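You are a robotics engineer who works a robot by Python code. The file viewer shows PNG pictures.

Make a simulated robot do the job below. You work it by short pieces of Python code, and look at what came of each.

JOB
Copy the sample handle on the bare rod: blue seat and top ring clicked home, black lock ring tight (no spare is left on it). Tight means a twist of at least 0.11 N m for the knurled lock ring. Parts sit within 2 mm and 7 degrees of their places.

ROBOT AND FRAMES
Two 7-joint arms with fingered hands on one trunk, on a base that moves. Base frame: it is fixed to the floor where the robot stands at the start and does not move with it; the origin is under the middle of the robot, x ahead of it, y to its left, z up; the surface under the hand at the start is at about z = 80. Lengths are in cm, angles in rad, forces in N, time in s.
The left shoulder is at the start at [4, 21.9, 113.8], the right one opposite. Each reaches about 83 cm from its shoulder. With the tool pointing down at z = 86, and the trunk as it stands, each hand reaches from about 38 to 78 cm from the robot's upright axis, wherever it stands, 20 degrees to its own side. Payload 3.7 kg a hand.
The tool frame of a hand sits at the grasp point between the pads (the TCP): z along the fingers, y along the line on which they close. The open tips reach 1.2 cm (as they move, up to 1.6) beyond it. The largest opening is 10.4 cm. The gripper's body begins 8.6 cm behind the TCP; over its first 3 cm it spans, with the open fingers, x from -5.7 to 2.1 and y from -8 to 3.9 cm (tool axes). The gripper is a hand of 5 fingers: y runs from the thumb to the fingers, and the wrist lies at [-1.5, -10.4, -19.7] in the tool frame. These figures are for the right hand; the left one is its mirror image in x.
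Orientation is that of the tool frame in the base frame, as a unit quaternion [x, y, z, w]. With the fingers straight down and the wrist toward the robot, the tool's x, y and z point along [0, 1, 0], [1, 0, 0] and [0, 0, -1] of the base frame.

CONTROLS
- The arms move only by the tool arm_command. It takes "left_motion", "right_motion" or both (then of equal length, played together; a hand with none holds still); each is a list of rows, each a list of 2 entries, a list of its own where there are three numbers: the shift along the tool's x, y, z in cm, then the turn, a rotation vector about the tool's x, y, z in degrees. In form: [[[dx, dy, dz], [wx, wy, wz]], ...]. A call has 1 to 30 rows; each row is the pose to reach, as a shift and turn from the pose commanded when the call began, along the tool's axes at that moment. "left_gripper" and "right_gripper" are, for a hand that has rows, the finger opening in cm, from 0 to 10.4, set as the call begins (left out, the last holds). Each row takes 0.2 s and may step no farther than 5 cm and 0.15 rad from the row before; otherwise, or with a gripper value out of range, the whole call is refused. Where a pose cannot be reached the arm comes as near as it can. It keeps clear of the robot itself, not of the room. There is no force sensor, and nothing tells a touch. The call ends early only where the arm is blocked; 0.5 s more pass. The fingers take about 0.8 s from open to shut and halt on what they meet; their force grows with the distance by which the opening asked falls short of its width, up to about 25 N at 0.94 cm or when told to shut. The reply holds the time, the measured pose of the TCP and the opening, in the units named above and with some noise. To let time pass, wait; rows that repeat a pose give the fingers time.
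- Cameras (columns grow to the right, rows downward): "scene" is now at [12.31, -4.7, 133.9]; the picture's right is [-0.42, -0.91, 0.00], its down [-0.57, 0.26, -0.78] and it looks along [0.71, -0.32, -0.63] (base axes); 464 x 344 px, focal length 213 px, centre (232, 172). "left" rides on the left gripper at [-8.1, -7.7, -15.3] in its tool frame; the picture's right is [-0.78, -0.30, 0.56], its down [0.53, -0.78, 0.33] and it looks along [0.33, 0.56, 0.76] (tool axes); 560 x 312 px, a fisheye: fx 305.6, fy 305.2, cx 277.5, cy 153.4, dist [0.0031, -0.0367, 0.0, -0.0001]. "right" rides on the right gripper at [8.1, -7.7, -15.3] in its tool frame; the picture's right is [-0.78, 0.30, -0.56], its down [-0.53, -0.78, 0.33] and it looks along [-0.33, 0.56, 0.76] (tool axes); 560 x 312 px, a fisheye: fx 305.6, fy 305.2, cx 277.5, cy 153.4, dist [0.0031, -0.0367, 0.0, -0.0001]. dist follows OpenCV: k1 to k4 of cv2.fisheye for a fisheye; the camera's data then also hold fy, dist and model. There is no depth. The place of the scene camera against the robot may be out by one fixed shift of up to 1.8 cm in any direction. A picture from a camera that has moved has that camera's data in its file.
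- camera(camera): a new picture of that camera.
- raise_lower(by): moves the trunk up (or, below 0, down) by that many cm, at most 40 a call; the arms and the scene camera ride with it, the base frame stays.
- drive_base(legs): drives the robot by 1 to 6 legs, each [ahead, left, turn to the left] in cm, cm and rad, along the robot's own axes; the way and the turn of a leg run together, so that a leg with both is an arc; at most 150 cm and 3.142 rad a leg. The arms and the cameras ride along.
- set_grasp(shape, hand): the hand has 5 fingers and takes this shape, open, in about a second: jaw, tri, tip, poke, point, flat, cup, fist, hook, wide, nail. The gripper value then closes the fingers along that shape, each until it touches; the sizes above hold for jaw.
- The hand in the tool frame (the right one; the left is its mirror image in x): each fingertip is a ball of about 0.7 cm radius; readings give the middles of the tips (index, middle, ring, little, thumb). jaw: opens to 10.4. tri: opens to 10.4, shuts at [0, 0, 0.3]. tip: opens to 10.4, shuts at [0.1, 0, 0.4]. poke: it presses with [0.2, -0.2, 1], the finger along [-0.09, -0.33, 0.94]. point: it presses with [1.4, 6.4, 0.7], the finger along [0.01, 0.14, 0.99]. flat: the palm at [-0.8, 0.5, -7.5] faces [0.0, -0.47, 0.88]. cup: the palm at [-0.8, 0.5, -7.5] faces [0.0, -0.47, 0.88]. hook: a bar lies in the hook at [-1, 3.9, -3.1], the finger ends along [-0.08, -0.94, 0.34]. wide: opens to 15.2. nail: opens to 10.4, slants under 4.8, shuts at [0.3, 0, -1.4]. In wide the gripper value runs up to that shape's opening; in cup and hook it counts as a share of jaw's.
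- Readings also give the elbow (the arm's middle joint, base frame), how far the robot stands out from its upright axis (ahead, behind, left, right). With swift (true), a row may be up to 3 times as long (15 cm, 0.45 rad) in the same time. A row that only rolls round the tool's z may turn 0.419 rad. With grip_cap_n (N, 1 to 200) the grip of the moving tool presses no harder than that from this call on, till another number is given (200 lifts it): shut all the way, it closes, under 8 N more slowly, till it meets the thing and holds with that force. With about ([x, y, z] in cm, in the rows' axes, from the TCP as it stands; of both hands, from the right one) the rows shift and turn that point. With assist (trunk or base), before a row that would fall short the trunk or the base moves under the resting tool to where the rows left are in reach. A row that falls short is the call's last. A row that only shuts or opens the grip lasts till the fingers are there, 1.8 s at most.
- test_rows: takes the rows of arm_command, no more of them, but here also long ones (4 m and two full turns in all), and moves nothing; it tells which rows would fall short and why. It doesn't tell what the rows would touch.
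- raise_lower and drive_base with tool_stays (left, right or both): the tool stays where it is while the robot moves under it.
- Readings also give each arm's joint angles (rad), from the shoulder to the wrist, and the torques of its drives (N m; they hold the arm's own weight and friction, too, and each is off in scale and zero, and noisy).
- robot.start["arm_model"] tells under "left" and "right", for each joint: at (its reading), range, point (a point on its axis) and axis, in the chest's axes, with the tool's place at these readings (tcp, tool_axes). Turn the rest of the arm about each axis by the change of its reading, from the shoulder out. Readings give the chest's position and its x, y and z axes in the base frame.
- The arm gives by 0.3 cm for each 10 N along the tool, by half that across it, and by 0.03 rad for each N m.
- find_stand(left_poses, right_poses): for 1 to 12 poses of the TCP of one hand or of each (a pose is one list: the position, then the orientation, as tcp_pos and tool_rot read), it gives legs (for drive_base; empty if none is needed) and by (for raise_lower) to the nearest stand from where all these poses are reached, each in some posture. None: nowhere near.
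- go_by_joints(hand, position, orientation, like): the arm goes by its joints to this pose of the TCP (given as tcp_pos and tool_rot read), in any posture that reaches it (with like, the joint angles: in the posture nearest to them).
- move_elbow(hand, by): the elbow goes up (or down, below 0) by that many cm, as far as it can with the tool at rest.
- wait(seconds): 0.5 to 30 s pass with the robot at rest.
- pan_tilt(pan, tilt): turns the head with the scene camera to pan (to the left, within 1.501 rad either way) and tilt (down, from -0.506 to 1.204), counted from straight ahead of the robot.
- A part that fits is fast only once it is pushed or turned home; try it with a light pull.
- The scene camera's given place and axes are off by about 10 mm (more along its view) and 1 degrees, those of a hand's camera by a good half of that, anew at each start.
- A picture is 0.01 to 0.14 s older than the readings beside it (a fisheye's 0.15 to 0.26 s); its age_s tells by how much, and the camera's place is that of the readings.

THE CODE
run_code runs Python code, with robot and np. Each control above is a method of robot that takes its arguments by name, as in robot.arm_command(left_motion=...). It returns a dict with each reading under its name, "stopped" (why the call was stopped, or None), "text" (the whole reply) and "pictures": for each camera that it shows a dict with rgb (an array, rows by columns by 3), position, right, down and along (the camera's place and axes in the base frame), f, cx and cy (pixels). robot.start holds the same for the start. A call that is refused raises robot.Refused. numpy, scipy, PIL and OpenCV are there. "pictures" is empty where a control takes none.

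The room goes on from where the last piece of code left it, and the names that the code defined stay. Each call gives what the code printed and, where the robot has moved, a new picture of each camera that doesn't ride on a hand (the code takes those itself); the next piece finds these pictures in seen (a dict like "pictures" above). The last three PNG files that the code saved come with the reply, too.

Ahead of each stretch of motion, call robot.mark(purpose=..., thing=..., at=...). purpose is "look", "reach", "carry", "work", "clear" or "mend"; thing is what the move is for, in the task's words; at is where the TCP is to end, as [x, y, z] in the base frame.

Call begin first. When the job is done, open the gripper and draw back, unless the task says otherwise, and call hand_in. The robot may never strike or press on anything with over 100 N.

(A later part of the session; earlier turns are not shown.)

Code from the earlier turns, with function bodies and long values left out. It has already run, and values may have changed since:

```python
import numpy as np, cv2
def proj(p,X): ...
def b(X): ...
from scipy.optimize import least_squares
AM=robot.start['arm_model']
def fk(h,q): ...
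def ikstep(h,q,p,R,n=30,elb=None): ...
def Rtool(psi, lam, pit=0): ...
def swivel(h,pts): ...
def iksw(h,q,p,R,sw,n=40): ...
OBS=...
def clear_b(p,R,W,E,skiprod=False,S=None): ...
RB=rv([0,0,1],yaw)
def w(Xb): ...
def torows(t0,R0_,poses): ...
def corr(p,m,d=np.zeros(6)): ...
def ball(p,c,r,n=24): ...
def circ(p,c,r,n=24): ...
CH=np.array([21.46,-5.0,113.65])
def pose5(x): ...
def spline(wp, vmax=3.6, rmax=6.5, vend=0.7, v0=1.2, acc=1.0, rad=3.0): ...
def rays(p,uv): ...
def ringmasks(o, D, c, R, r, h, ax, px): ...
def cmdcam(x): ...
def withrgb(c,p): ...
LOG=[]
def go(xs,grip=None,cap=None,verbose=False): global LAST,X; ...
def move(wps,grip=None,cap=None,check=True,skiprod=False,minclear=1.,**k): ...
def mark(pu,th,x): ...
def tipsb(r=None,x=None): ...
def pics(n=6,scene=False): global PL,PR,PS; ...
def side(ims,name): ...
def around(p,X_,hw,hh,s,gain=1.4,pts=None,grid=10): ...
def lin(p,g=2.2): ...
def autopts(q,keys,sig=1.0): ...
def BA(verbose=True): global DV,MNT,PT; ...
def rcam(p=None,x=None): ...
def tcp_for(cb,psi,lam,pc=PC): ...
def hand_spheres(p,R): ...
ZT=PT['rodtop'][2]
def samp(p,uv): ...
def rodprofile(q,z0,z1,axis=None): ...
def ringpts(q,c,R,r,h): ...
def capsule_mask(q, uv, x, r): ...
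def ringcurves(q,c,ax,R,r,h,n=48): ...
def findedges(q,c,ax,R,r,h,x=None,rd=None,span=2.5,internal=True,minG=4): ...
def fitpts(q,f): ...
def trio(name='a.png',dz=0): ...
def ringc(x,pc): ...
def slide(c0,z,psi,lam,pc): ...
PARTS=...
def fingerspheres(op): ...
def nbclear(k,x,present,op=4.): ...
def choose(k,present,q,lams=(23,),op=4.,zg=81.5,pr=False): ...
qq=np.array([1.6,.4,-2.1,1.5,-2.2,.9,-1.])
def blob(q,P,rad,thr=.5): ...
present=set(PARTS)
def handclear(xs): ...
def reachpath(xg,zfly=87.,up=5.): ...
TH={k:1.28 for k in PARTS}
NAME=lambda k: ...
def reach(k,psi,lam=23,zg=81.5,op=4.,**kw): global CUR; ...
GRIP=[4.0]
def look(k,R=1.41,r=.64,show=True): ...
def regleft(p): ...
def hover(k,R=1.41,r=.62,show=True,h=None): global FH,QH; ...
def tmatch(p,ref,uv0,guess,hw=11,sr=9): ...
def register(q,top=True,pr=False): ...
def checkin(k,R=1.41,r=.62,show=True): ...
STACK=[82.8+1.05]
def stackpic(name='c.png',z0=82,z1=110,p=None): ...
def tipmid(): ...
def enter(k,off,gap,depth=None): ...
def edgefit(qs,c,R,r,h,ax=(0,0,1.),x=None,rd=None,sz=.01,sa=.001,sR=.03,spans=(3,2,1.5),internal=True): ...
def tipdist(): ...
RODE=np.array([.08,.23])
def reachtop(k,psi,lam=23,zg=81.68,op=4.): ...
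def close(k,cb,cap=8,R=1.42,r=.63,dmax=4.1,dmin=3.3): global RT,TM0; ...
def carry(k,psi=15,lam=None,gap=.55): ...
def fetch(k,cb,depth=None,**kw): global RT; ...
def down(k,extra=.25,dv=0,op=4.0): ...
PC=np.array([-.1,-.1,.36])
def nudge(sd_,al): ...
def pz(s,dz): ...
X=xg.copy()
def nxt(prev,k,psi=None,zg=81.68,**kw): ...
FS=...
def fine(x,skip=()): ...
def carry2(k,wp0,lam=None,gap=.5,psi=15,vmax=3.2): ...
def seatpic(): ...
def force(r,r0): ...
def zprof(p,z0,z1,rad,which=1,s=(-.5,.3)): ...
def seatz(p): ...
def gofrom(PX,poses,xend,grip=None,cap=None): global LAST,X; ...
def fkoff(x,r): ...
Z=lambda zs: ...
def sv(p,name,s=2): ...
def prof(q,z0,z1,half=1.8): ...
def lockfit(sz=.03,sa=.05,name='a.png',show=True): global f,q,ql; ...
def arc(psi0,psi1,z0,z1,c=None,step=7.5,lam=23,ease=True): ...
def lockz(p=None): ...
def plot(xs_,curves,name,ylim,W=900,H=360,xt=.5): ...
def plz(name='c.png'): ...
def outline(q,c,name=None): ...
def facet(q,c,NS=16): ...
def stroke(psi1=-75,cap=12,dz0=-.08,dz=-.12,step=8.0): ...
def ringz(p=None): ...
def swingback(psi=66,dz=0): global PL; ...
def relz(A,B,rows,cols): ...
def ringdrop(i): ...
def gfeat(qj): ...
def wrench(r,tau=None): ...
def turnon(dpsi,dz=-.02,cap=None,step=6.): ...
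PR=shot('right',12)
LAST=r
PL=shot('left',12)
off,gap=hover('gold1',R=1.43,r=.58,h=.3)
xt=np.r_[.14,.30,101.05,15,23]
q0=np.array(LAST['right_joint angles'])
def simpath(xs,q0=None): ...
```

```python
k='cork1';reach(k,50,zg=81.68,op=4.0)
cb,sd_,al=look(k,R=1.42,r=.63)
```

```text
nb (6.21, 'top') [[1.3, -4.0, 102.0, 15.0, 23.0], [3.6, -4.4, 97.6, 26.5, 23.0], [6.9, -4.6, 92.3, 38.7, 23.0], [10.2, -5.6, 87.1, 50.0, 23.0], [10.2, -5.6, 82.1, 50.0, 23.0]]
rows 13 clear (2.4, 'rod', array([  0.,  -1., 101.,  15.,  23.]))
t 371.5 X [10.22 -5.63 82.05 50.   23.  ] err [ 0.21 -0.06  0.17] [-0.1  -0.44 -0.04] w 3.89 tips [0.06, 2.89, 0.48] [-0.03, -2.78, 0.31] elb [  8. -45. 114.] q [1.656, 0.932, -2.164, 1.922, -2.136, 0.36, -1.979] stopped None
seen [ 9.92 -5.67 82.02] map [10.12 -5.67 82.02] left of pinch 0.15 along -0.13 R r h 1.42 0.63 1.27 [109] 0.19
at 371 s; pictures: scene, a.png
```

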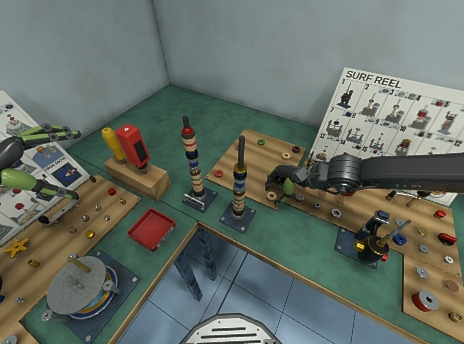

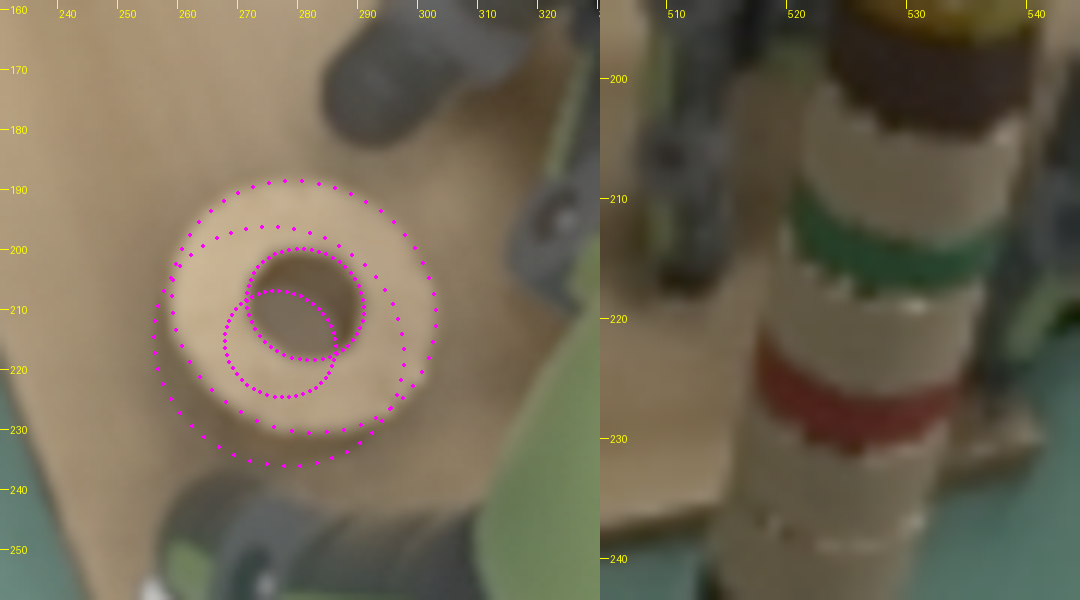

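```python
fetch('cork1',cb)
```

```text
t 373.2 X [10.22 -5.63 82.05 50.   23.  ] err [ 0.2  -0.05  0.2 ] [-0.1  -0.44 -0.04] w 2.05 tips [-0.04, 1.68, 0.41] [-0.03, -2.13, 0.27] elb [  8. -45. 114.] q [1.656, 0.932, -2.162, 1.922, -2.136, 0.36, -1.979] stopped None
tipdist 3.81
top in tool [ 0.2  -0.31  0.12] [95] 0.2
carry clear 3.6
rows 16 clear (2.4, 'shaft', array([10., -6., 83., 50., 23.]))
t 376.9 X [  0.41   0.12 110.65  15.    23.  ] err [0.02 0.03 0.2 ] [-0.37 -0.41  0.11] w 2.07 tips [-0.04, 1.68, 0.41] [-0.03, -2.13, 0.27] elb [  4. -38. 132.] q [2.334, 0.607, -1.81, 2.213, -1.696, 1.251, -1.058] stopped None
tipdist 3.81
reg 7 [ 0.02 -0.07 -0.02] [-0.35 -0.03  0.18] res 0.17 sc 0.98
code32:14: RuntimeWarning: invalid value encountered in scalar divide
  gg=np.where(m,np.maximum(sg*g,0),0);gg=np.maximum(gg-.4*gg.max(),0);return (gg*ss).sum()/gg.sum()
ring top [  0.09   0.19 110.59] tilt [-0.04  0.  ] gap 0.53 corr [-0.05  0.04] rodlat [-0.23   nan -0.03] R r h 1.42 0.63 1.27 [91, 31] 0.24 dzL 0.18
t 377.9 X [  0.36   0.16 109.23  15.    23.  ] err [-0.05  0.06  0.25] [-0.43 -0.27  0.14] w 2.07 tips [-0.02, 1.59, 0.47] [-0.03, -2.13, 0.27] elb [  4. -38. 131.] q [2.307, 0.602, -1.827, 2.236, -1.742, 1.243, -1.023] stopped None
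reg 7 [0.07 0.02 0.17] [-0.38  0.1   0.25] res 0.47 sc 0.98
ring top [  0.08   0.3  109.37] tilt [-0.02  0.02] [77] 0.19
tipdist 3.73
at 378 s; pictures: scene, a.png, b.png
```

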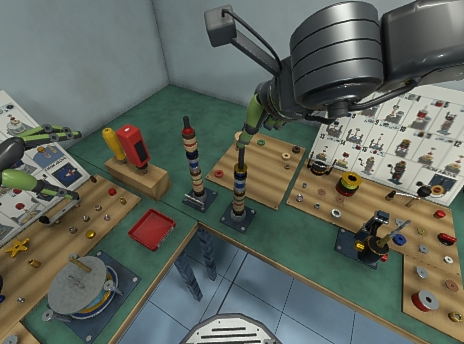

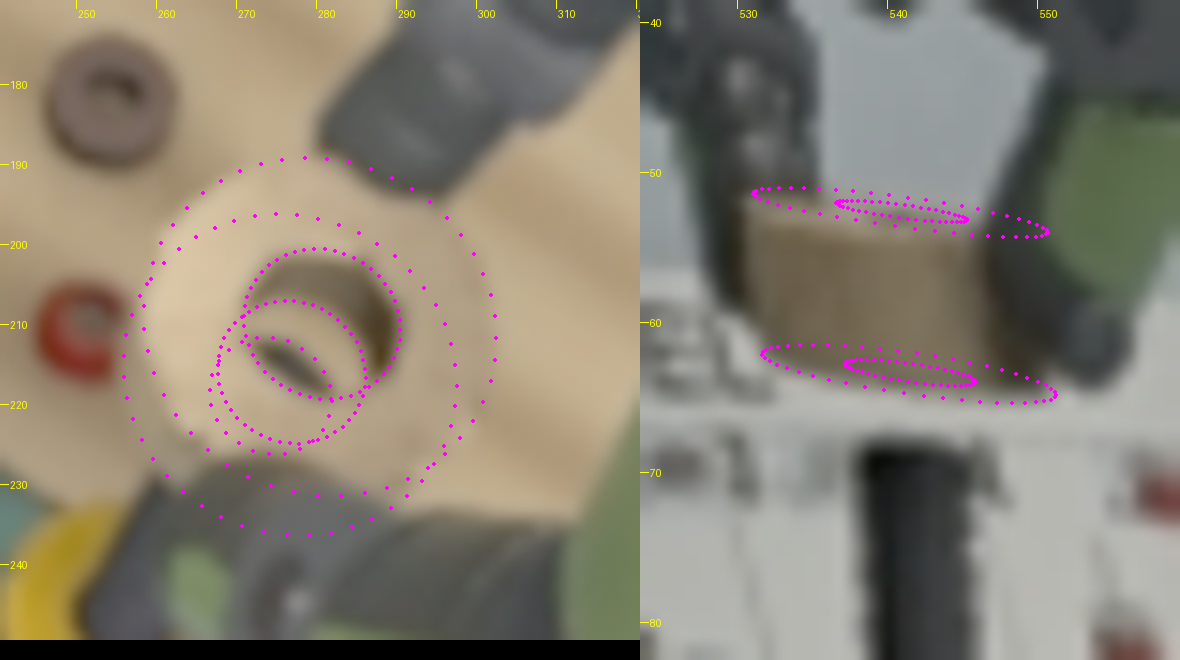

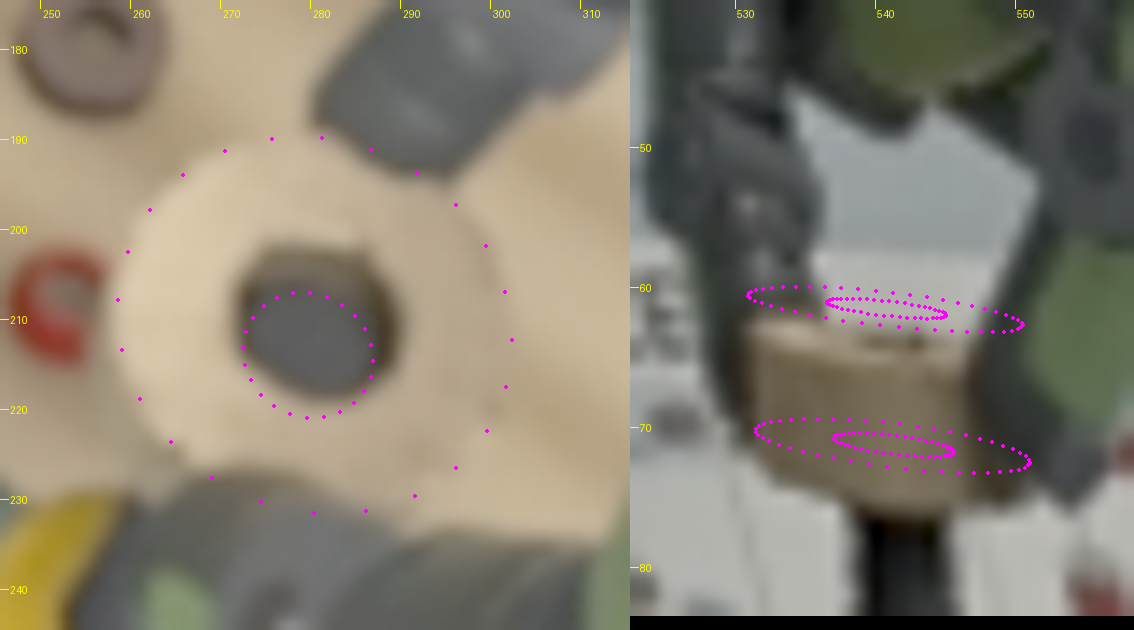

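```python
mark('carry','cork ring down the rod',np.r_[X[:2],102.2]);down('cork1',extra=.1,dv=.03)
OBS['stack2']=((.1,.28,94),(.1,.28,100.8),1.45)
pics(5);stackpic('b.png',95,107)
q0=np.array(LAST['right_joint angles']);print(np.degrees(swivel('right',fk('right',q0)[2])))
def scan(k,lams,psis,zg=81.6,op=3.8,sws=(105,115,125)):
    for lam in lams:
        out=[]
        for psi in psis:
            x=tcp_for([*PARTS[k][:2],zg],psi,lam);p,R=pose5(x);best=None
            for sw in sws:
                q1,e,m=iksw('right',qq,p-CH,R,np.radians(sw));pts=fk('right',q1)[2]+CH
                c=clear_b(x[:3],Rtool(psi,lam),b(pts[5]),b(pts[3]),False,b(pts[1]))
                if e<.01 and m.min()>.05 and(best is None or c[0]>best[0]): best=(float(c[0]),c[1],sw,round(float(m.min()),2),round(float(q1[5]),2))
            if best and best[0]>.8: out.append((psi,best))
        print('lam',lam,out)
scan('red1',(0,5,10,14,18,23),range(-120,100,10))
print(hand_spheres(np.zeros(3),np.eye(3)))
```

```text
rows 6 clear (4.6, 'stack2', array([  0.,   0., 102.,  15.,  23.]))
t 379.5 X [  0.36   0.19 102.12  15.    23.  ] err [ 0.08 -0.06  0.21] [-0.37 -0.41  0.11] w 2.06 tips [-0.02, 1.59, 0.47] [-0.03, -2.13, 0.27] elb [  6. -36. 129.] q [2.18, 0.574, -1.936, 2.323, -1.988, 1.213, -0.852] stopped None
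t 381.0 X [  0.36   0.19 102.12  15.    23.  ] err [ 0.12 -0.06  0.22] [-0.37 -0.41  0.11] w 3.95 tips [0.06, 2.82, 0.32] [0.03, -2.81, 0.23] elb [  6. -36. 129.] q [2.18, 0.574, -1.936, 2.321, -1.988, 1.213, -0.852] stopped None
115.92972393150362
lam 0 [(80, (2.5, 'sample', 105, 0.18, 0.59))]
lam 5 [(70, (1.4, 'sample', 105, 0.44, 0.6))]
lam 10 [(70, (2.4, 'sample', 105, 0.3, 0.55))]
lam 14 [(60, (1.8, 'sample', 105, 0.65, 0.54)), (70, (3.3, 'sample', 105, 0.18, 0.53))]
lam 18 [(50, (1.5, 'sample', 105, 0.64, 0.56)), (60, (2.9, 'sample', 105, 0.55, 0.49))]
lam 23 [(40, (1.7, 'sample', 105, 0.63, 0.58)), (50, (3.0, 'sample', 105, 0.64, 0.47)), (60, (4.3, 'sample', 105, 0.39, 0.44))]
[(array([  8.1,  -7.7, -15.6]), 2.3), (array([  5. ,  -8. , -15.5]), 1.5), (array([  2.5,  -8.5, -15.5]), 2), (array([ -1.5, -10.4, -19.7]), 4.8), (array([ -1.5,  -7. , -15. ]), 4), (array([ -1.8,  -3. , -10.5]), 4), (array([-1.8,  1. , -9. ]), 3.5), (array([ 0.,  3., -5.]), 1.5), (array([-3.8,  2. , -4.5]), 1.8), (array([ 0., -4., -5.]), 1.7)]
at 381 s; pictures: scene, b.png
```

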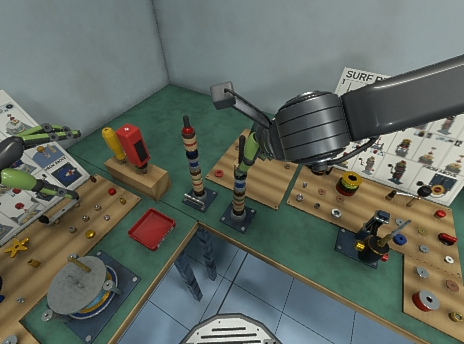

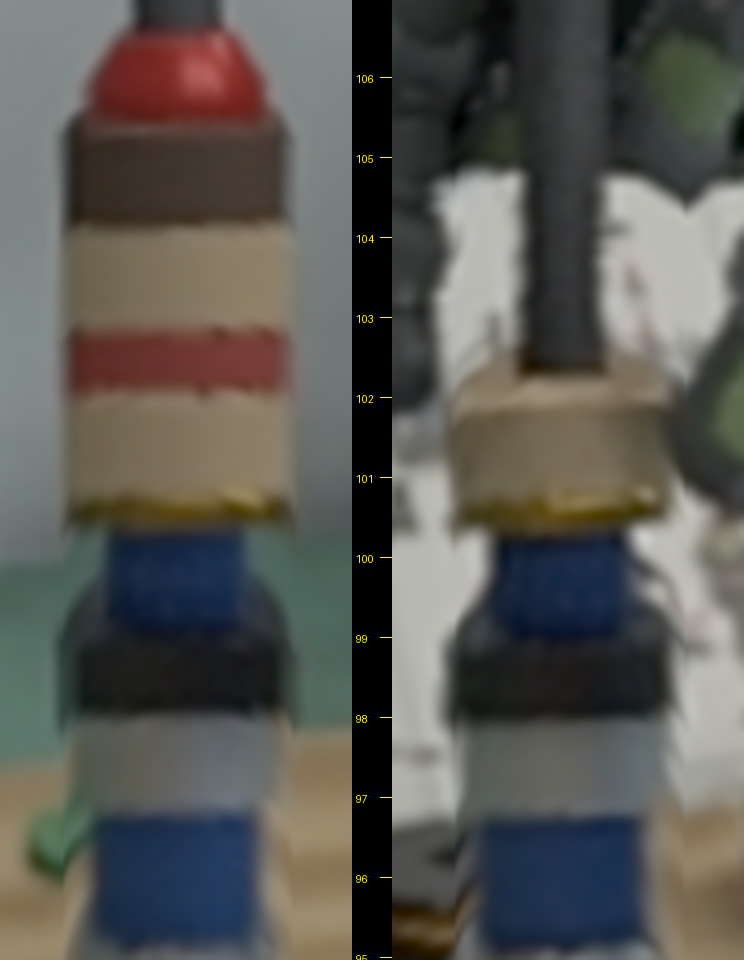

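```python
PC0=np.array([0.0,-.1,.36])
for psi,lam in((68,11),(65,13),(70,9)):
    xg=tcp_for([*PARTS['red1'][:2],81.58],psi,lam,PC0);wp=reachpath(xg);xs=spline([X]+wp,rad=[3,5,5,3],vend=.45,v0=.9)
    print(psi,lam,np.round(wp,1).tolist(),simpath(xs),fine(xg),nbclear('red1',xg,present,3.7),[fine(x)[0] for x in xs])
    print(robot.test_rows(right_motion=torows(*pose5(X),[pose5(x) for x in xs]))['text'][:150])
```

```text
68 11 [[1.5, -4.2, 103.1, 15.0, 23.0], [6.0, -3.1, 98.3, 17.3, 22.5], [14.1, 2.7, 92.6, 41.6, 17.0], [10.5, 13.0, 86.9, 68.0, 11.0], [10.5, 13.0, 81.9, 68.0, 11.0]] ('ikerr 0.000 minq6 0.42 margin 0.13 maxdq 0.17', array([ 1.63,  0.28, -2.11,  1.32, -1.5 ,  0.42, -2.64]), (np.float64(2.3), 'rod')) (2.3, 'sample') (3.24, 'top') [1.0, 2.2, 2.4, 2.8, 3.7, 2.9, 2.3, 2.5, 2.7, 2.7, 2.6, 3.0, 3.7, 3.2, 2.5, 2.3, 2.3, 2.3]
every row is in reach
right fingertips at the last pose, as now bent (base frame): [[80.0, -1.5, 81.7], [78.5, -4.8, 86.5], [79.4, -6.5, 87.1], [80.1,
65 13 [[1.5, -4.2, 103.1, 15.0, 23.0], [5.5, -3.6, 98.3, 26.5, 20.7], [13.8, 3.8, 92.6, 57.8, 14.4], [10.5, 13.0, 86.9, 65.0, 13.0], [10.5, 13.0, 81.9, 65.0, 13.0]] ('ikerr 0.000 minq6 0.40 margin 0.13 maxdq 0.23', array([ 1.63,  0.29, -2.12,  1.33, -1.53,  0.4 , -2.55]), (np.float64(2.4), 'rod')) (2.4, 'sample') (3.24, 'top') [1.0, 2.3, 2.8, 3.0, 3.3, 3.8, 3.6, 2.8, 2.4, 2.6, 2.6, 2.7, 3.3, 3.6, 2.6, 2.4, 2.4, 2.4]
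every row is in reach
right fingertips at the last pose, as now bent (base frame): [[80.1, -1.6, 81.7], [78.5, -5.0, 86.5], [79.3, -6.7, 87.0], [80.0,
70 9 [[1.5, -4.2, 103.1, 15.0, 23.0], [5.6, -3.9, 98.3, 32.0, 18.7], [14.1, 4.0, 92.6, 56.0, 12.6], [10.5, 13.0, 86.9, 70.0, 9.0], [10.5, 13.0, 81.9, 70.0, 9.0]] ('ikerr 0.000 minq6 0.44 margin 0.13 maxdq 0.20', array([ 1.62,  0.28, -2.09,  1.32, -1.53,  0.44, -2.67]), (np.float64(2.1), 'rod')) (2.2, 'sample') (3.27, 'top') [1.0, 2.4, 3.0, 3.3, 3.6, 4.0, 3.9, 2.6, 2.1, 2.3, 2.4, 2.5, 3.1, 3.4, 2.4, 2.2, 2.2, 2.2]
every row is in reach
right fingertips at the last pose, as now bent (base frame): [[80.0, -1.4, 81.7], [78.5, -4.7, 86.6], [79.4, -6.3, 87.2], [80.1,
at 381 s; pictures: scene
```

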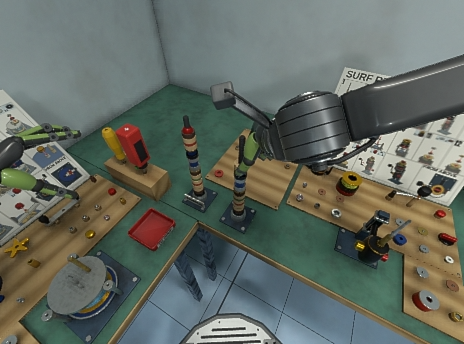

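```python
k='red1';CUR=k;xg=tcp_for([*PARTS[k][:2],81.58],68,11,PC0)+[-.08,-.04,0,0,0]
wp=[np.array([1.5,-4.2,103.1,15,23]),np.array([6.2,-3.4,98.3,20,22]),np.array([14.8,2.7,92.6,46,16]),xg+[.6,0,5,0,0],xg]
xs=spline([X]+wp,rad=[3,5,5,3],vend=.45,v0=.9,vmax=3.2);print([fine(x)[0] for x in xs])
mark('reach','red spacer',xg);move(wp,grip=3.65,rad=[3,5,5,3],vend=.45,v0=.9,vmax=3.2,minclear=1.5);GRIP[0]=3.65
PCs=PC.copy();PC=PC0;cb,sd_,al=look(k,R=1.42,r=.63);print(wrench(LAST))
```

```text
[1.0, 2.3, 2.7, 3.1, 3.9, 3.6, 2.9, 2.8, 3.2, 3.3, 3.2, 3.2, 3.7, 3.8, 2.8, 2.5, 2.4, 2.3]
rows 18 clear (2.3, 'sample', array([10., 13., 82., 68., 11.]))
t 385.2 X [10.4  12.93 81.93 68.   11.  ] err [0.14 0.02 0.12] [-0.11 -0.19  0.01] w 3.73 tips [0.05, 2.49, 0.37] [0.0, -2.63, 0.3] elb [  9. -25. 115.] q [1.634, 0.286, -2.114, 1.339, -1.534, 0.414, -2.606] stopped None
seen [10.27 12.88 81.5 ] map [10.38 12.9  81.5 ] left of pinch 0.04 along 0.00 R r h 1.41 0.63 0.74 [110] 0.22
F [-0.2 -0.8 -0. ]  twist(cw) -0.092 +- 0.053
at 385 s; pictures: scene, a.png
```

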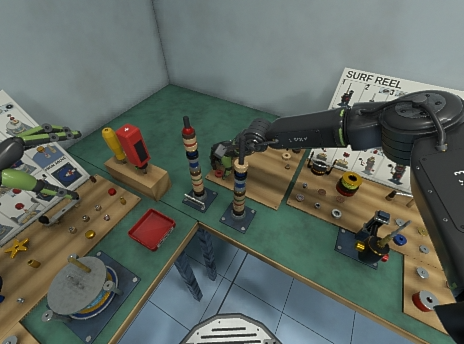

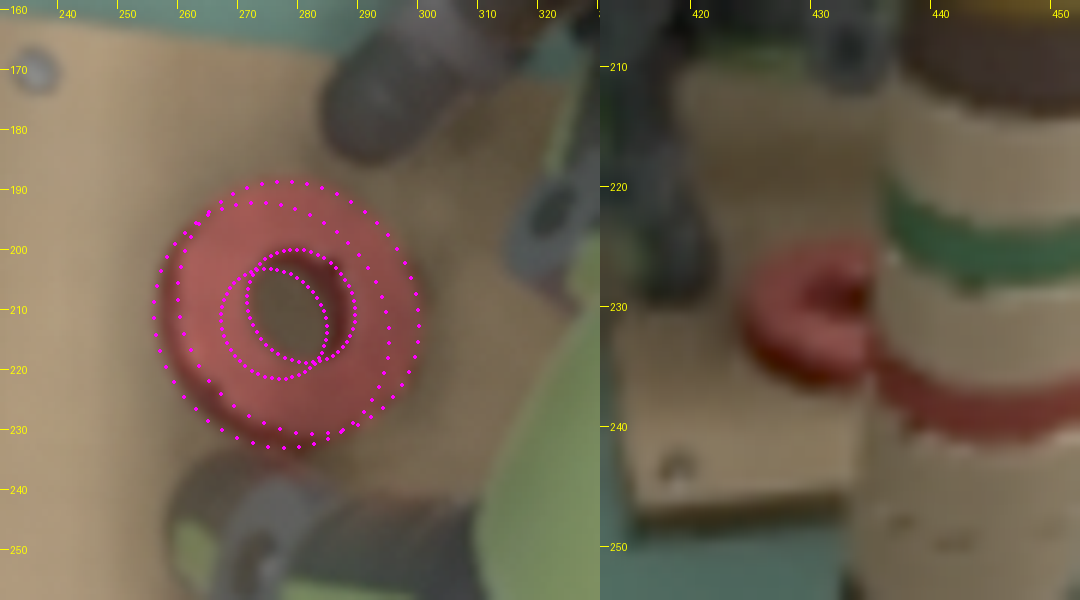

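```python
F1=LAST;go([X+[0,0,-.17,0,0]]);print(wrench(LAST),force(LAST,F1))
```

```text
t 385.5 X [10.4  12.93 81.76 68.   11.  ] err [0.15 0.02 0.28] [-0.11 -0.19  0.01] w 3.75 tips [0.05, 2.49, 0.37] [0.0, -2.63, 0.3] elb [  9. -25. 115.] q [1.634, 0.286, -2.114, 1.339, -1.534, 0.414, -2.606] stopped None
F [ 0.4  0.5 -2.4]  twist(cw) -0.045 +- 0.053 [ 0.68  2.23 -2.73]
at 386 s; pictures: scene
```

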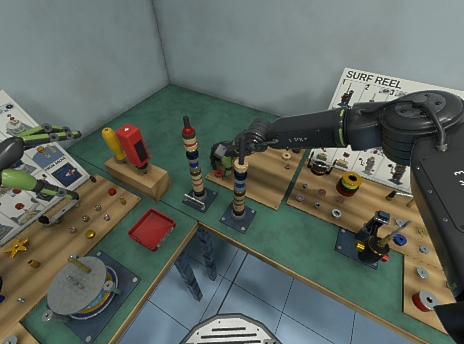

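```python
for x,r in LOG:
    if x[2]<83.5 and (np.hypot(*(x[:2]-[9.9,8.0]))<1.6 or np.hypot(*(x[:2]-[20,6.6]))<1.2 or np.hypot(*(x[:2]-[14.8,13.4]))<1 or np.hypot(*(x[:2]-[10.4,12.9]))<1):
        qj=np.array(r['right_joint angles']);zf=fk('right',qj)[0][2]+np.array(r['chest position'])[2]
        print(r['clock'],np.round(x,2),'z',r['right_tcp_pos'][2],'fk %.2f'%zf,r['right_fingertips'][0],r['right_fingertips'][4],wrench(r)[:22])
```

```text
75.8 [10.87  8.76 81.67 40.   23.  ] z 81.95 fk 82.15 [0.01, 2.76, 0.43] [-0.05, -2.8, 0.3] F [-0.2  1.9 -5.1]  tw
76.7 [10.87  8.76 81.67 40.   23.  ] z 82.0 fk 82.15 [-0.02, 1.72, 0.4] [0.06, -2.57, 0.34] F [ 1.4  3.8 -6. ]  tw
93.3 [ 9.96  7.98 82.02 50.   24.  ] z 82.01 fk 82.25 [0.02, 2.71, 0.44] [0.0, -2.82, 0.31] F [ 0.3 -0.2 -0.3]  tw
95.0 [ 9.96  7.98 82.02 50.   24.  ] z 82.0 fk 82.25 [0.01, 1.84, 0.34] [0.13, -1.98, 0.33] F [ 0.6  0.3 -0.5]  tw
121.3 [20.1   6.63 82.01 50.   23.  ] z 82.06 fk 82.34 [-0.01, 2.74, 0.38] [0.06, -2.82, 0.27] F [ 0.2  0.5 -0.3]  tw
121.9 [20.31  6.55 82.01 50.   23.  ] z 82.22 fk 82.35 [-0.01, 2.74, 0.38] [0.06, -2.82, 0.27] F [ 0.6  0.7 -0.6]  tw
123.8 [20.31  6.55 82.01 50.   23.  ] z 82.27 fk 82.34 [0.08, 1.81, 0.43] [-0.03, -2.13, 0.28] F [ 0.  -0.2 -0.8]  tw
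244.7 [14.86 13.38 82.01 42.   23.  ] z 82.07 fk 82.18 [-0.05, 2.64, 0.43] [0.02, -2.59, 0.28] F [-0.6 -1.3  1.1]  tw
246.0 [14.82 13.42 81.97 42.   23.  ] z 82.08 fk 82.26 [0.0, 2.07, 0.42] [-0.07, -1.98, 0.29] F [-0.4 -1.   0.6]  tw
247.0 [14.82 13.42 83.17 42.   23.  ] z 83.33 fk 83.42 [0.0, 2.07, 0.42] [-0.07, -1.98, 0.29] F [-0.5 -1.4  1.4]  tw
385.2 [10.4  12.93 81.93 68.   11.  ] z 82.05 fk 82.10 [0.05, 2.49, 0.37] [0.0, -2.63, 0.3] F [-0.2 -0.8 -0. ]  tw
385.5 [10.4  12.93 81.76 68.   11.  ] z 82.04 fk 82.10 [0.05, 2.49, 0.37] [0.0, -2.63, 0.3] F [ 0.4  0.5 -2.4]  tw
at 386 s; pictures: none, as the robot has not moved
```

```python
xg=X+[0,0,.14,0,0]
go([xg,xg,xg],grip=0,cap=7);GRIP[0]=0;print('tipdist %.2f'%tipdist(),wrench(LAST));TM0=tipmid()
pics(5);q=rcam();q['isright']=True
f=edgefit([q],w(cb),1.41,.63,.74,x=X,rd=LAST,sR=.015,sa=.04,spans=(4,2.5,1.5));print(b(f['c']),RB.T@f['ax'],f['R'],f['r'],f['h'],f['n'],f['med'])
RT=Rtool(X[3],X[4]).T@(b(f['c'])-X[:3]);print(RT)
side([around(q,f['c'],45,45,7,1.7,fitpts(q,f)),around(corr(PL,MNT['left'],DV['L2']),f['c'],20,20,15,1.6)],'a.png')
```

```text
t 386.7 X [10.4  12.93 81.9  68.   11.  ] err [ 0.13 -0.01  0.15] [-0.11 -0.19  0.01] w 2.52 tips [0.07, 1.7, 0.43] [0.07, -2.18, 0.29] elb [  9. -25. 115.] q [1.634, 0.286, -2.114, 1.339, -1.536, 0.415, -2.606] stopped None
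tipdist 3.88 F [-0.1 -1.8  0.1]  twist(cw) -0.093 +- 0.052
[10.23 12.79 81.5 ] [-0.02 -0.02  1.  ] 1.4060590884275972 0.6264777747120067 0.734504358174638 [95] 0.20654124314589675
[ 0.03 -0.19  0.42]
at 387 s; pictures: scene, a.png
```

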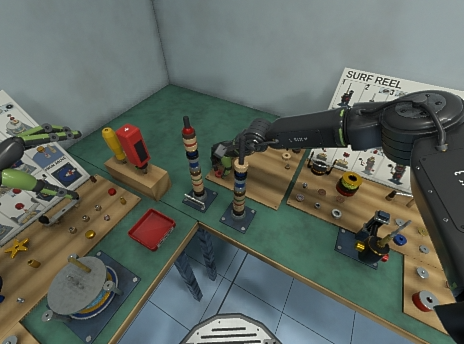

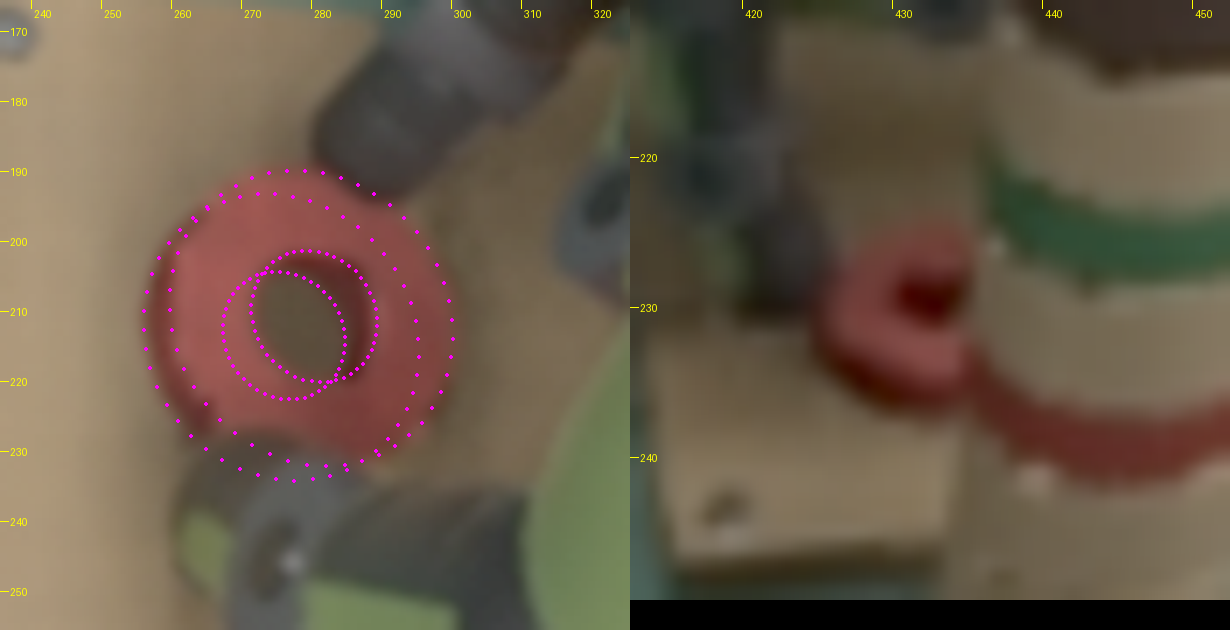

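```python
present.discard('red1');TH['red1']=.75
xh=tcp_for([RODE[0]-.03,RODE[1]+.03,ZT+.75+.5],15,11,RT)
wp=[X+[.1,0,1.5,0,0],X+[2.2,-1,9,-4,0],np.r_[12,6,104,45,11],np.r_[4,2,xh[2]+2.6,25,11],xh+[0,0,2,0,0],xh];rad=[1.5,5,5,5,1.5]
xs=spline([X]+wp,v0=.4,rad=rad,vend=.45,vmax=3.0);print(len(xs),[fine(x)[0] for x in xs],[fine(x)[1] for x in xs]);print(simpath(xs[:-5]))
print([fine(tcp_for([*RODE,z],15,11,RT),skip=('stack2',)) for z in(108,106,105,104,103.5,103)])
```

```text
20 [2.4, 2.6, 3.0, 3.5, 4.6, 5.0, 5.7, 6.8, 7.4, 6.9, 6.0, 5.1, 3.9, 3.0, 2.6, 2.8, 2.9, 3.0, 2.4, 1.9] ['sample', 'sample', 'sample', 'sample', 'sample', 'rod', 'rod', 'rod', 'rod', 'rod', 'rod', 'rod', 'rod', 'rod', 'rod', 'rod', 'rod', 'rod', 'rod', 'rod']
('ikerr 0.000 minq6 0.43 margin 0.37 maxdq 0.11', array([ 2.5 ,  0.46, -2.08,  1.93, -1.45,  1.02, -1.58]), (np.float64(3.0), 'sample'))
[(1.4, 'rod'), (1.4, 'rod'), (1.4, 'rod'), (1.4, 'rod'), (1.4, 'rod'), (1.4, 'rod')]
at 387 s; pictures: none, as the robot has not moved
```

```python
mark('carry','red spacer onto the bare rod',xh);move(wp,v0=.4,rad=rad,vend=.45,vmax=3.0,skiprod=True,minclear=1.);print('tipdist %.2f'%tipdist());RT=RT+np.array([0,tipmid()[1]-TM0[1],0])
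try: off,gap=hover('red1',R=1.41,r=.63)
except Exception as e: print('hover',e)
```

```text
rows 20 clear (2.4, 'sample', array([10., 13., 83., 68., 11.]))
t 391.2 X [  0.27   0.2  110.44  15.    11.  ] err [-0.09 -0.14  0.08] [ 0.24 -0.39  0.04] w 0.01 tips [0.14, 0.45, 0.37] [-0.01, -0.5, 0.27] elb [ -3. -35. 139.] q [2.621, 0.377, -2.093, 2.101, -1.436, 1.101, -1.203] stopped None
tipdist 0.97
reg 7 [ 0.1  -0.12 -0.14] [ 0.06 -0.24  0.27] res 1.25 sc 0.95
ring top [  0.55   0.4  110.  ] tilt [0.05 0.02] gap 0.46 corr [-0.44 -0.16] rodlat [-0.22   nan -0.03] R r h 1.41 0.63 0.75 [10, 20] 0.34 dzL 0.07
at 391 s; pictures: scene, a.png
```

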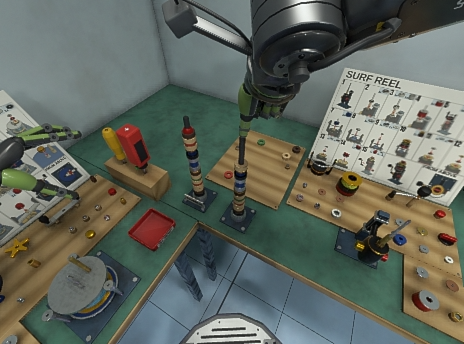

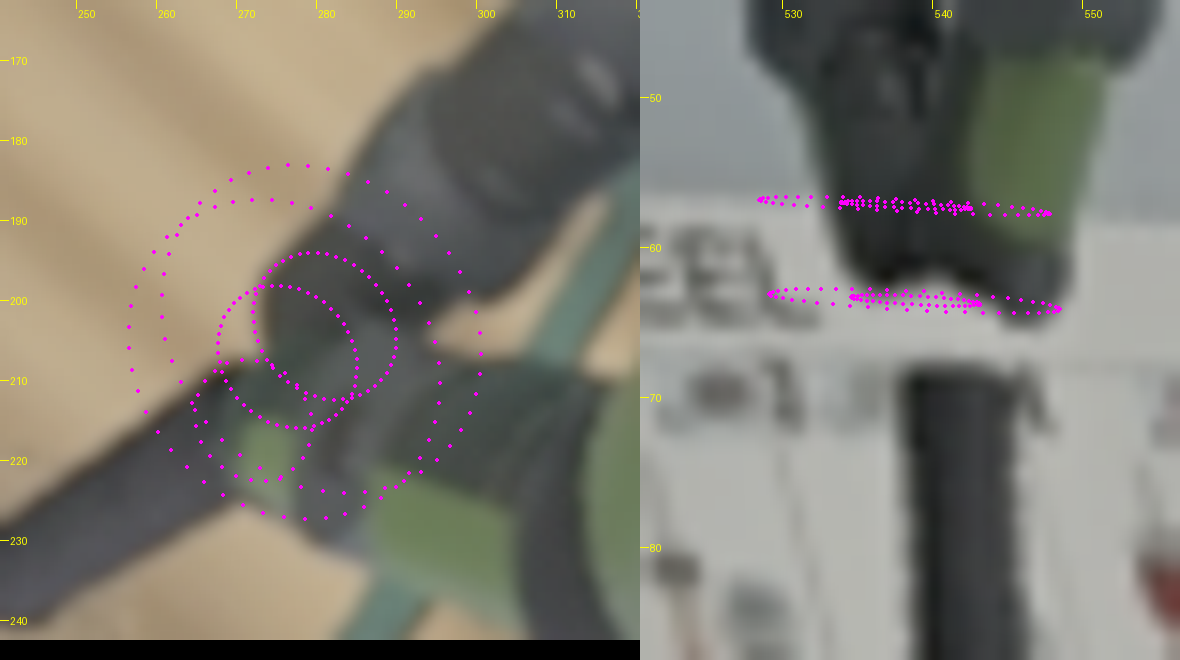

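```python
pics(6,scene=True);sv(PR,'a.png');q=rcam();q['isright']=True
ql=corr(PL,MNT['left'],DV['L2'])
side([around(q,w(PARTS['red1']),40,40,8,1.5,circ(q,w(PARTS['red1']),1.41)),around(ql,w(PARTS['red1']),20,20,16,1.5,circ(ql,w(PARTS['red1']),1.41))],'b.png')
```

```text
at 391 s; pictures: a.png, b.png
```

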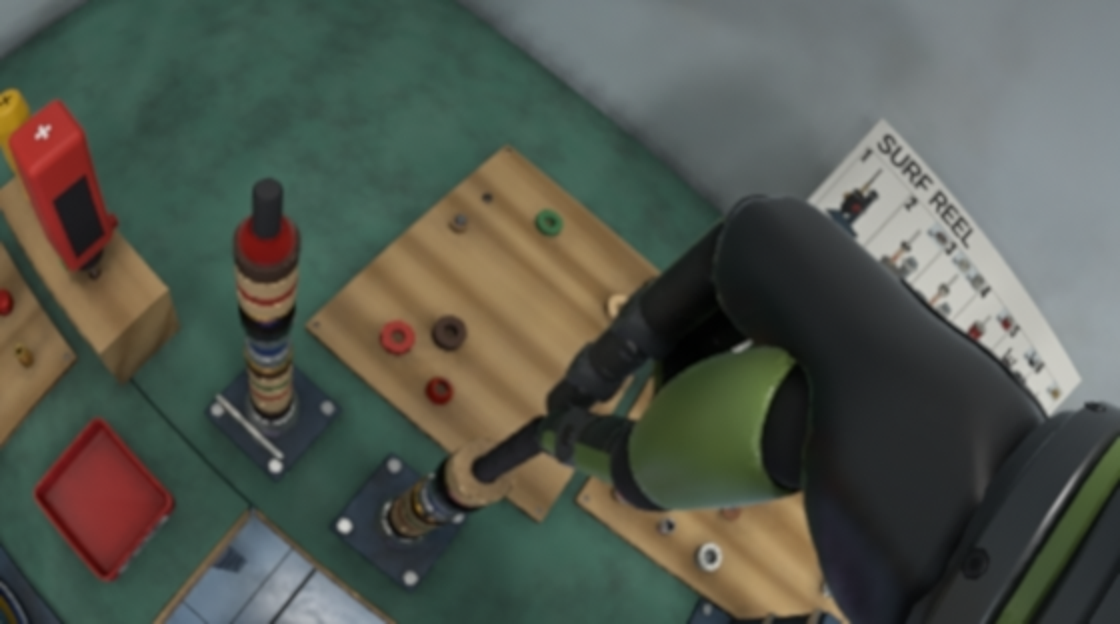

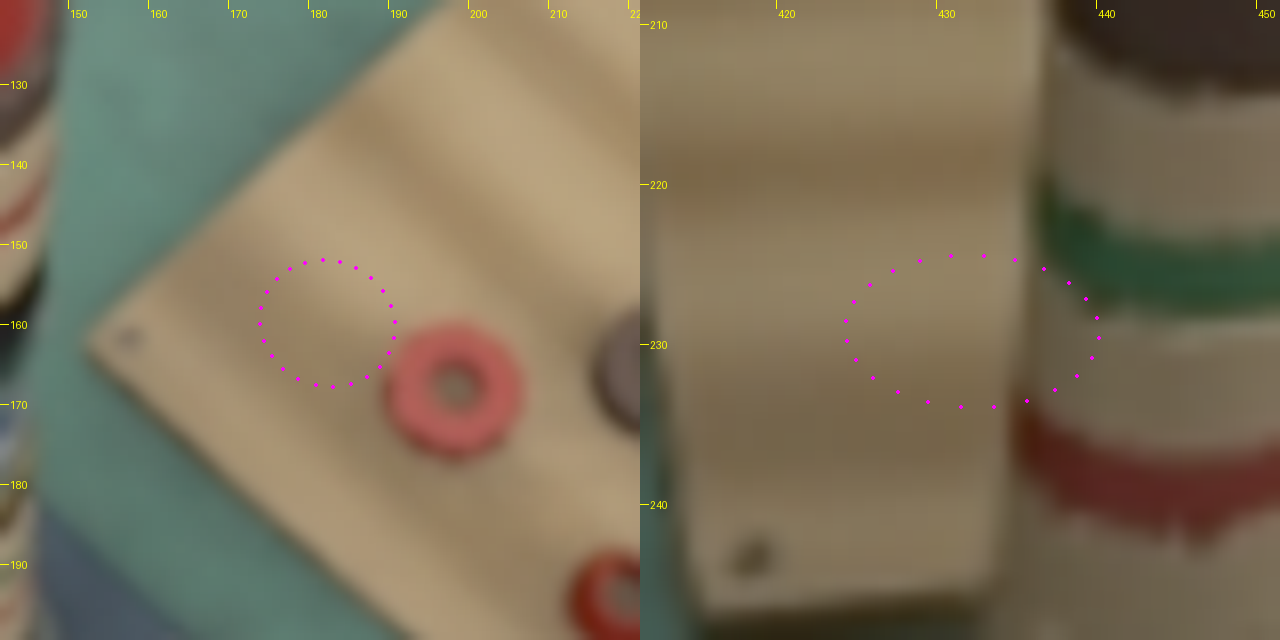

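```python
def onplane(q,uv,z):
    s=least_squares(lambda p:proj(q,w([p[0],p[1],z]))-np.array(uv),[11,10]);return np.r_[s.x,z]
def locate(q,c,R,r,h):
    f=edgefit([q],w(c),R,r,h,sR=.02,spans=(3,2,1.5));return b(f['c']),f
c=onplane(q,(198.4,167.8),81.5);c1,f=locate(q,c,1.41,.63,.75);print(c1,f['R'],f['n'],f['med'])
c2,f2=locate(q,PARTS['brown1'],1.42,.63,1.27);print('brown',c2,PARTS['brown1'],f2['n'],f2['med'])
PARTS['red1']=c1+(PARTS['brown1']-c2)*[1,1,0];present.add('red1');print(PARTS['red1'])
robot.mark(purpose='mend',thing='red spacer: pick it up again',at=[round(float(v),1) for v in w(PARTS['red1'])])
r=robot.set_grasp(shape='nail',hand='right');LAST=r;print(r['right_fingertips'],r['right_gripper_width'],b(np.array(r['right_tcp_pos']))-X[:3])
scan('red1',(0,5,10,14,18,23),range(-120,100,5))
```

```text
[11.52 10.13 81.5 ] 1.379133084933279 [89] 0.4158543774623423
brown [14.6   7.15 82.01] [14.79  7.01 82.01] [99] 0.1648214718768534
[11.71  9.99 81.5 ]
[[0.04, 5.86, 0.23], [-0.89, -0.27, -5.02], [-2.46, -0.73, -5.64], [-3.58, -0.84, -6.32], [-0.02, -5.6, 0.29]] 9.34 [-0.12 -0.11  0.08]
lam 0 [(60, (1.3, 'stack2', 105, 0.64, 0.74)), (65, (2.1, 'stack2', 105, 0.64, 0.69)), (70, (1.8, 'stack2', 105, 0.52, 0.64)), (75, (1.1, 'stack2', 105, 0.34, 0.61))]
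lam 5 [(50, (1.0, 'stack2', 105, 0.64, 0.77)), (55, (1.9, 'stack2', 105, 0.64, 0.72)), (60, (2.8, 'stack2', 105, 0.64, 0.66)), (65, (2.4, 'stack2', 105, 0.6, 0.62)), (70, (1.8, 'stack2', 105, 0.41, 0.59)), (75, (1.4, 'stack2', 105, 0.2, 0.57))]
lam 10 [(45, (1.4, 'stack2', 105, 0.64, 0.74)), (50, (2.3, 'sample', 105, 0.64, 0.68)), (55, (3.1, 'sample', 105, 0.64, 0.63)), (60, (2.9, 'stack2', 105, 0.65, 0.59)), (65, (2.5, 'stack2', 105, 0.48, 0.56)), (70, (2.2, 'stack2', 105, 0.26, 0.54))]
lam 14 [(40, (1.4, 'stack2', 105, 0.62, 0.73)), (45, (2.5, 'stack2', 105, 0.63, 0.67)), (50, (3.5, 'sample', 105, 0.64, 0.61)), (55, (3.3, 'stack2', 105, 0.64, 0.57)), (60, (3.0, 'stack2', 105, 0.6, 0.53)), (65, (2.8, 'stack2', 105, 0.37, 0.52)), (70, (2.8, 'stack2', 105, 0.13, 0.52))]
lam 18 [(35, (1.4, 'stack2', 105, 0.55, 0.73)), (40, (2.5, 'stack2', 105, 0.62, 0.66)), (45, (3.6, 'stack2', 105, 0.63, 0.6)), (50, (3.6, 'stack2', 105, 0.64, 0.54)), (55, (3.3, 'stack2', 105, 0.64, 0.51)), (60, (3.3, 'stack2', 105, 0.5, 0.49)), (65, (3.3, 'stack2', 105, 0.24, 0.49))]
lam 23 [(30, (1.5, 'stack2', 105, 0.46, 0.71)), (35, (2.7, 'stack2', 105, 0.53, 0.63)), (40, (3.9, 'stack2', 105, 0.63, 0.56)), (45, (3.7, 'stack2', 105, 0.63, 0.5)), (50, (3.7, 'stack2', 105, 0.64, 0.46)), (55, (3.7, 'stack2', 105, 0.61, 0.44)), (60, (3.9, 'stack2', 105, 0.32, 0.44)), (65, (4.2, 'stack2', 105, 0.05, 0.47))]
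at 392 s; pictures: scene
```

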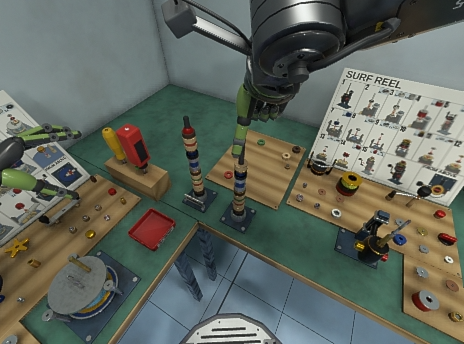

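```python
move([np.r_[1.5,0.2,112.3,30,8]],grip=3.85,skiprod=True,v0=.9,vend=.7);GRIP[0]=3.85
print(LAST['right_fingertips'],LAST['right_gripper_width'])
pics(10);q=rcam();ql,dz=regleft(PL);T=b(np.array(LAST['right_tcp_pos']));Rt=Rtool(X[3],X[4]);tips=np.array(LAST['right_fingertips'])
P=np.array([w(T+Rt@tips[0]),w(T+Rt@tips[4]),w(T)]);print(dz)
side([around(q,w(X[:3]),55,55,6,1.7,proj(q,P)),around(ql,w(T+[0,0,1.5]),28,28,13,1.8,proj(ql,P))],'a.png')
```

```text
rows 6 clear (11.3, 'stack2', array([  0.,   0., 111.,  17.,  11.]))
t 393.9 X [  1.5   0.2 112.3  30.    8. ] err [-0.07  0.11  0.13] [-0.01 -0.09  0.19] w 3.87 tips [0.24, 2.62, -1.4] [0.22, -2.66, -1.54] elb [ -1. -37. 138.] q [2.567, 0.483, -2.046, 2.039, -1.414, 1.066, -1.593] stopped None
[[0.24, 2.62, -1.4], [-0.99, -0.41, -4.83], [-2.46, -0.73, -5.64], [-3.61, -0.86, -6.31], [0.22, -2.66, -1.54]] 3.87
0.060098861891432875
at 394 s; pictures: scene, a.png
```

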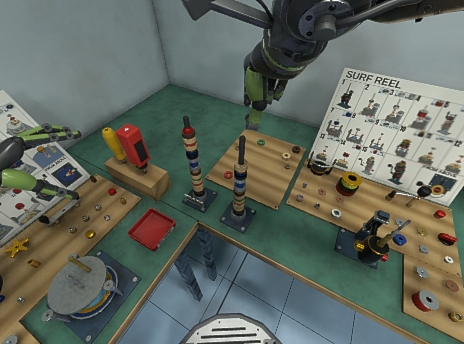

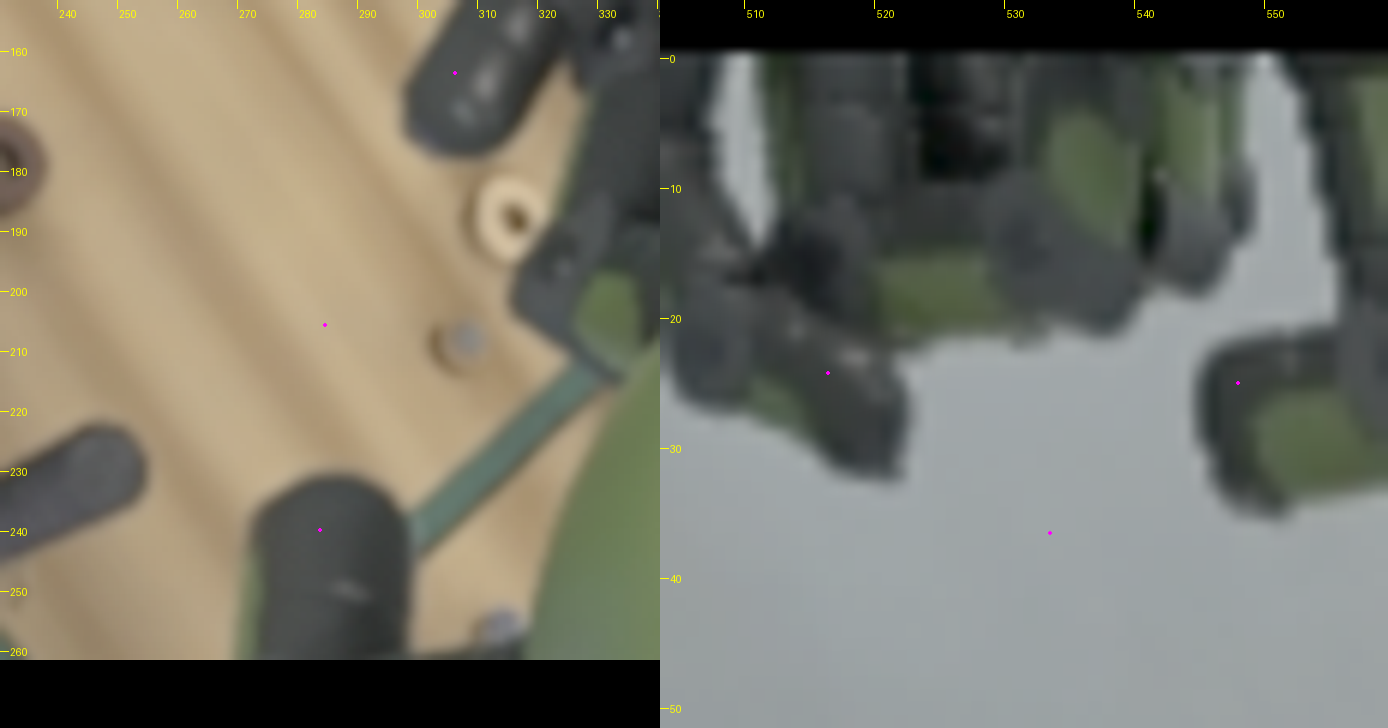

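```python
PN=np.array([.23,-.02,-.8])   # ring top centre in the tool frame for the nail pinch
FS0=FS.copy();print(FS)
for lam in(0,3,6):
    o=[]
    for psi in range(50,76,5):
        x=tcp_for([*PARTS['red1'][:2],81.5],psi,lam,PN);p,R=pose5(x);q1,e,m=iksw('right',qq,p-CH,R,np.radians(112));pts=fk('right',q1)[2]+CH
        o.append((psi,clear_b(x[:3],Rtool(psi,lam),b(pts[5]),b(pts[3]),False,b(pts[1])),fine(x),round(float(m.min()),2)))
    print(lam,o)
```

```text
[[ -1.     2.8   -2.3    0.95]
 [ -2.8    2.8   -3.     0.95]
 [ -4.6    2.5   -4.     0.95]
 [ -1.     3.    -4.6    1.1 ]
 [ -2.8    2.9   -5.2    1.1 ]
 [ -4.7    2.3   -6.     1.1 ]
 [ -1.     2.8   -7.     1.3 ]
 [ -2.8    2.6   -7.3    1.3 ]
 [ -4.6    2.    -7.8    1.2 ]
 [ -4.    -1.5   -9.5    1.8 ]
 [ -3.5   -5.   -11.5    2.2 ]
 [ -3.6   -0.5   -5.5    0.9 ]
 [ -2.5   -0.3   -4.5    0.9 ]
 [  0.     2.7    0.4    0.7 ]
 [  0.2    3.9   -1.6    0.85]
 [  0.5    4.3   -3.7    0.95]
 [  0.7    3.8   -5.6    1.1 ]
 [  0.9    3.    -7.5    1.4 ]
 [  0.    -2.85   0.3    0.8 ]
 [  0.    -3.7   -1.9    1.  ]
 [  0.    -4.8   -4.8    1.3 ]
 [  0.3   -5.    -8.     2.  ]
 [  8.1   -7.7  -15.6    2.3 ]
 [  5.    -8.   -15.5    1.5 ]
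 [  2.5   -8.5  -15.5    2.  ]
 [ -1.5  -10.4  -19.7    4.8 ]
 [ -1.5   -7.   -15.     4.  ]
 [ -1.8   -3.   -11.5    3.2 ]]
0 [(50, (np.float64(-0.2), 'stack2'), (0.1, 'stack2'), 0.51), (55, (np.float64(0.6), 'stack2'), (0.8, 'stack2'), 0.51), (60, (np.float64(1.4), 'stack2'), (1.7, 'stack2'), 0.52), (65, (np.float64(2.3), 'stack2'), (2.4, 'stack2'), 0.52), (70, (np.float64(1.7), 'stack2'), (1.7, 'stack2'), 0.52), (75, (np.float64(1.0), 'stack2'), (1.0, 'stack2'), 0.37)]
3 [(50, (np.float64(0.5), 'stack2'), (0.8, 'stack2'), 0.51), (55, (np.float64(1.4), 'stack2'), (1.6, 'stack2'), 0.51), (60, (np.float64(2.3), 'stack2'), (2.6, 'stack2'), 0.52), (65, (np.float64(2.3), 'stack2'), (2.3, 'stack2'), 0.52), (70, (np.float64(1.7), 'stack2'), (1.7, 'stack2'), 0.49), (75, (np.float64(1.2), 'stack2'), (1.2, 'stack2'), 0.27)]
6 [(50, (np.float64(1.3), 'stack2'), (1.5, 'sample'), 0.51), (55, (np.float64(2.3), 'stack2'), (2.4, 'sample'), 0.51), (60, (np.float64(2.9), 'stack2'), (2.9, 'stack2'), 0.52), (65, (np.float64(2.3), 'stack2'), (2.3, 'stack2'), 0.52), (70, (np.float64(1.8), 'stack2'), (1.8, 'stack2'), 0.4), (75, (np.float64(1.5), 'stack2'), (1.5, 'stack2'), 0.16)]
at 394 s; pictures: none, as the robot has not moved
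```

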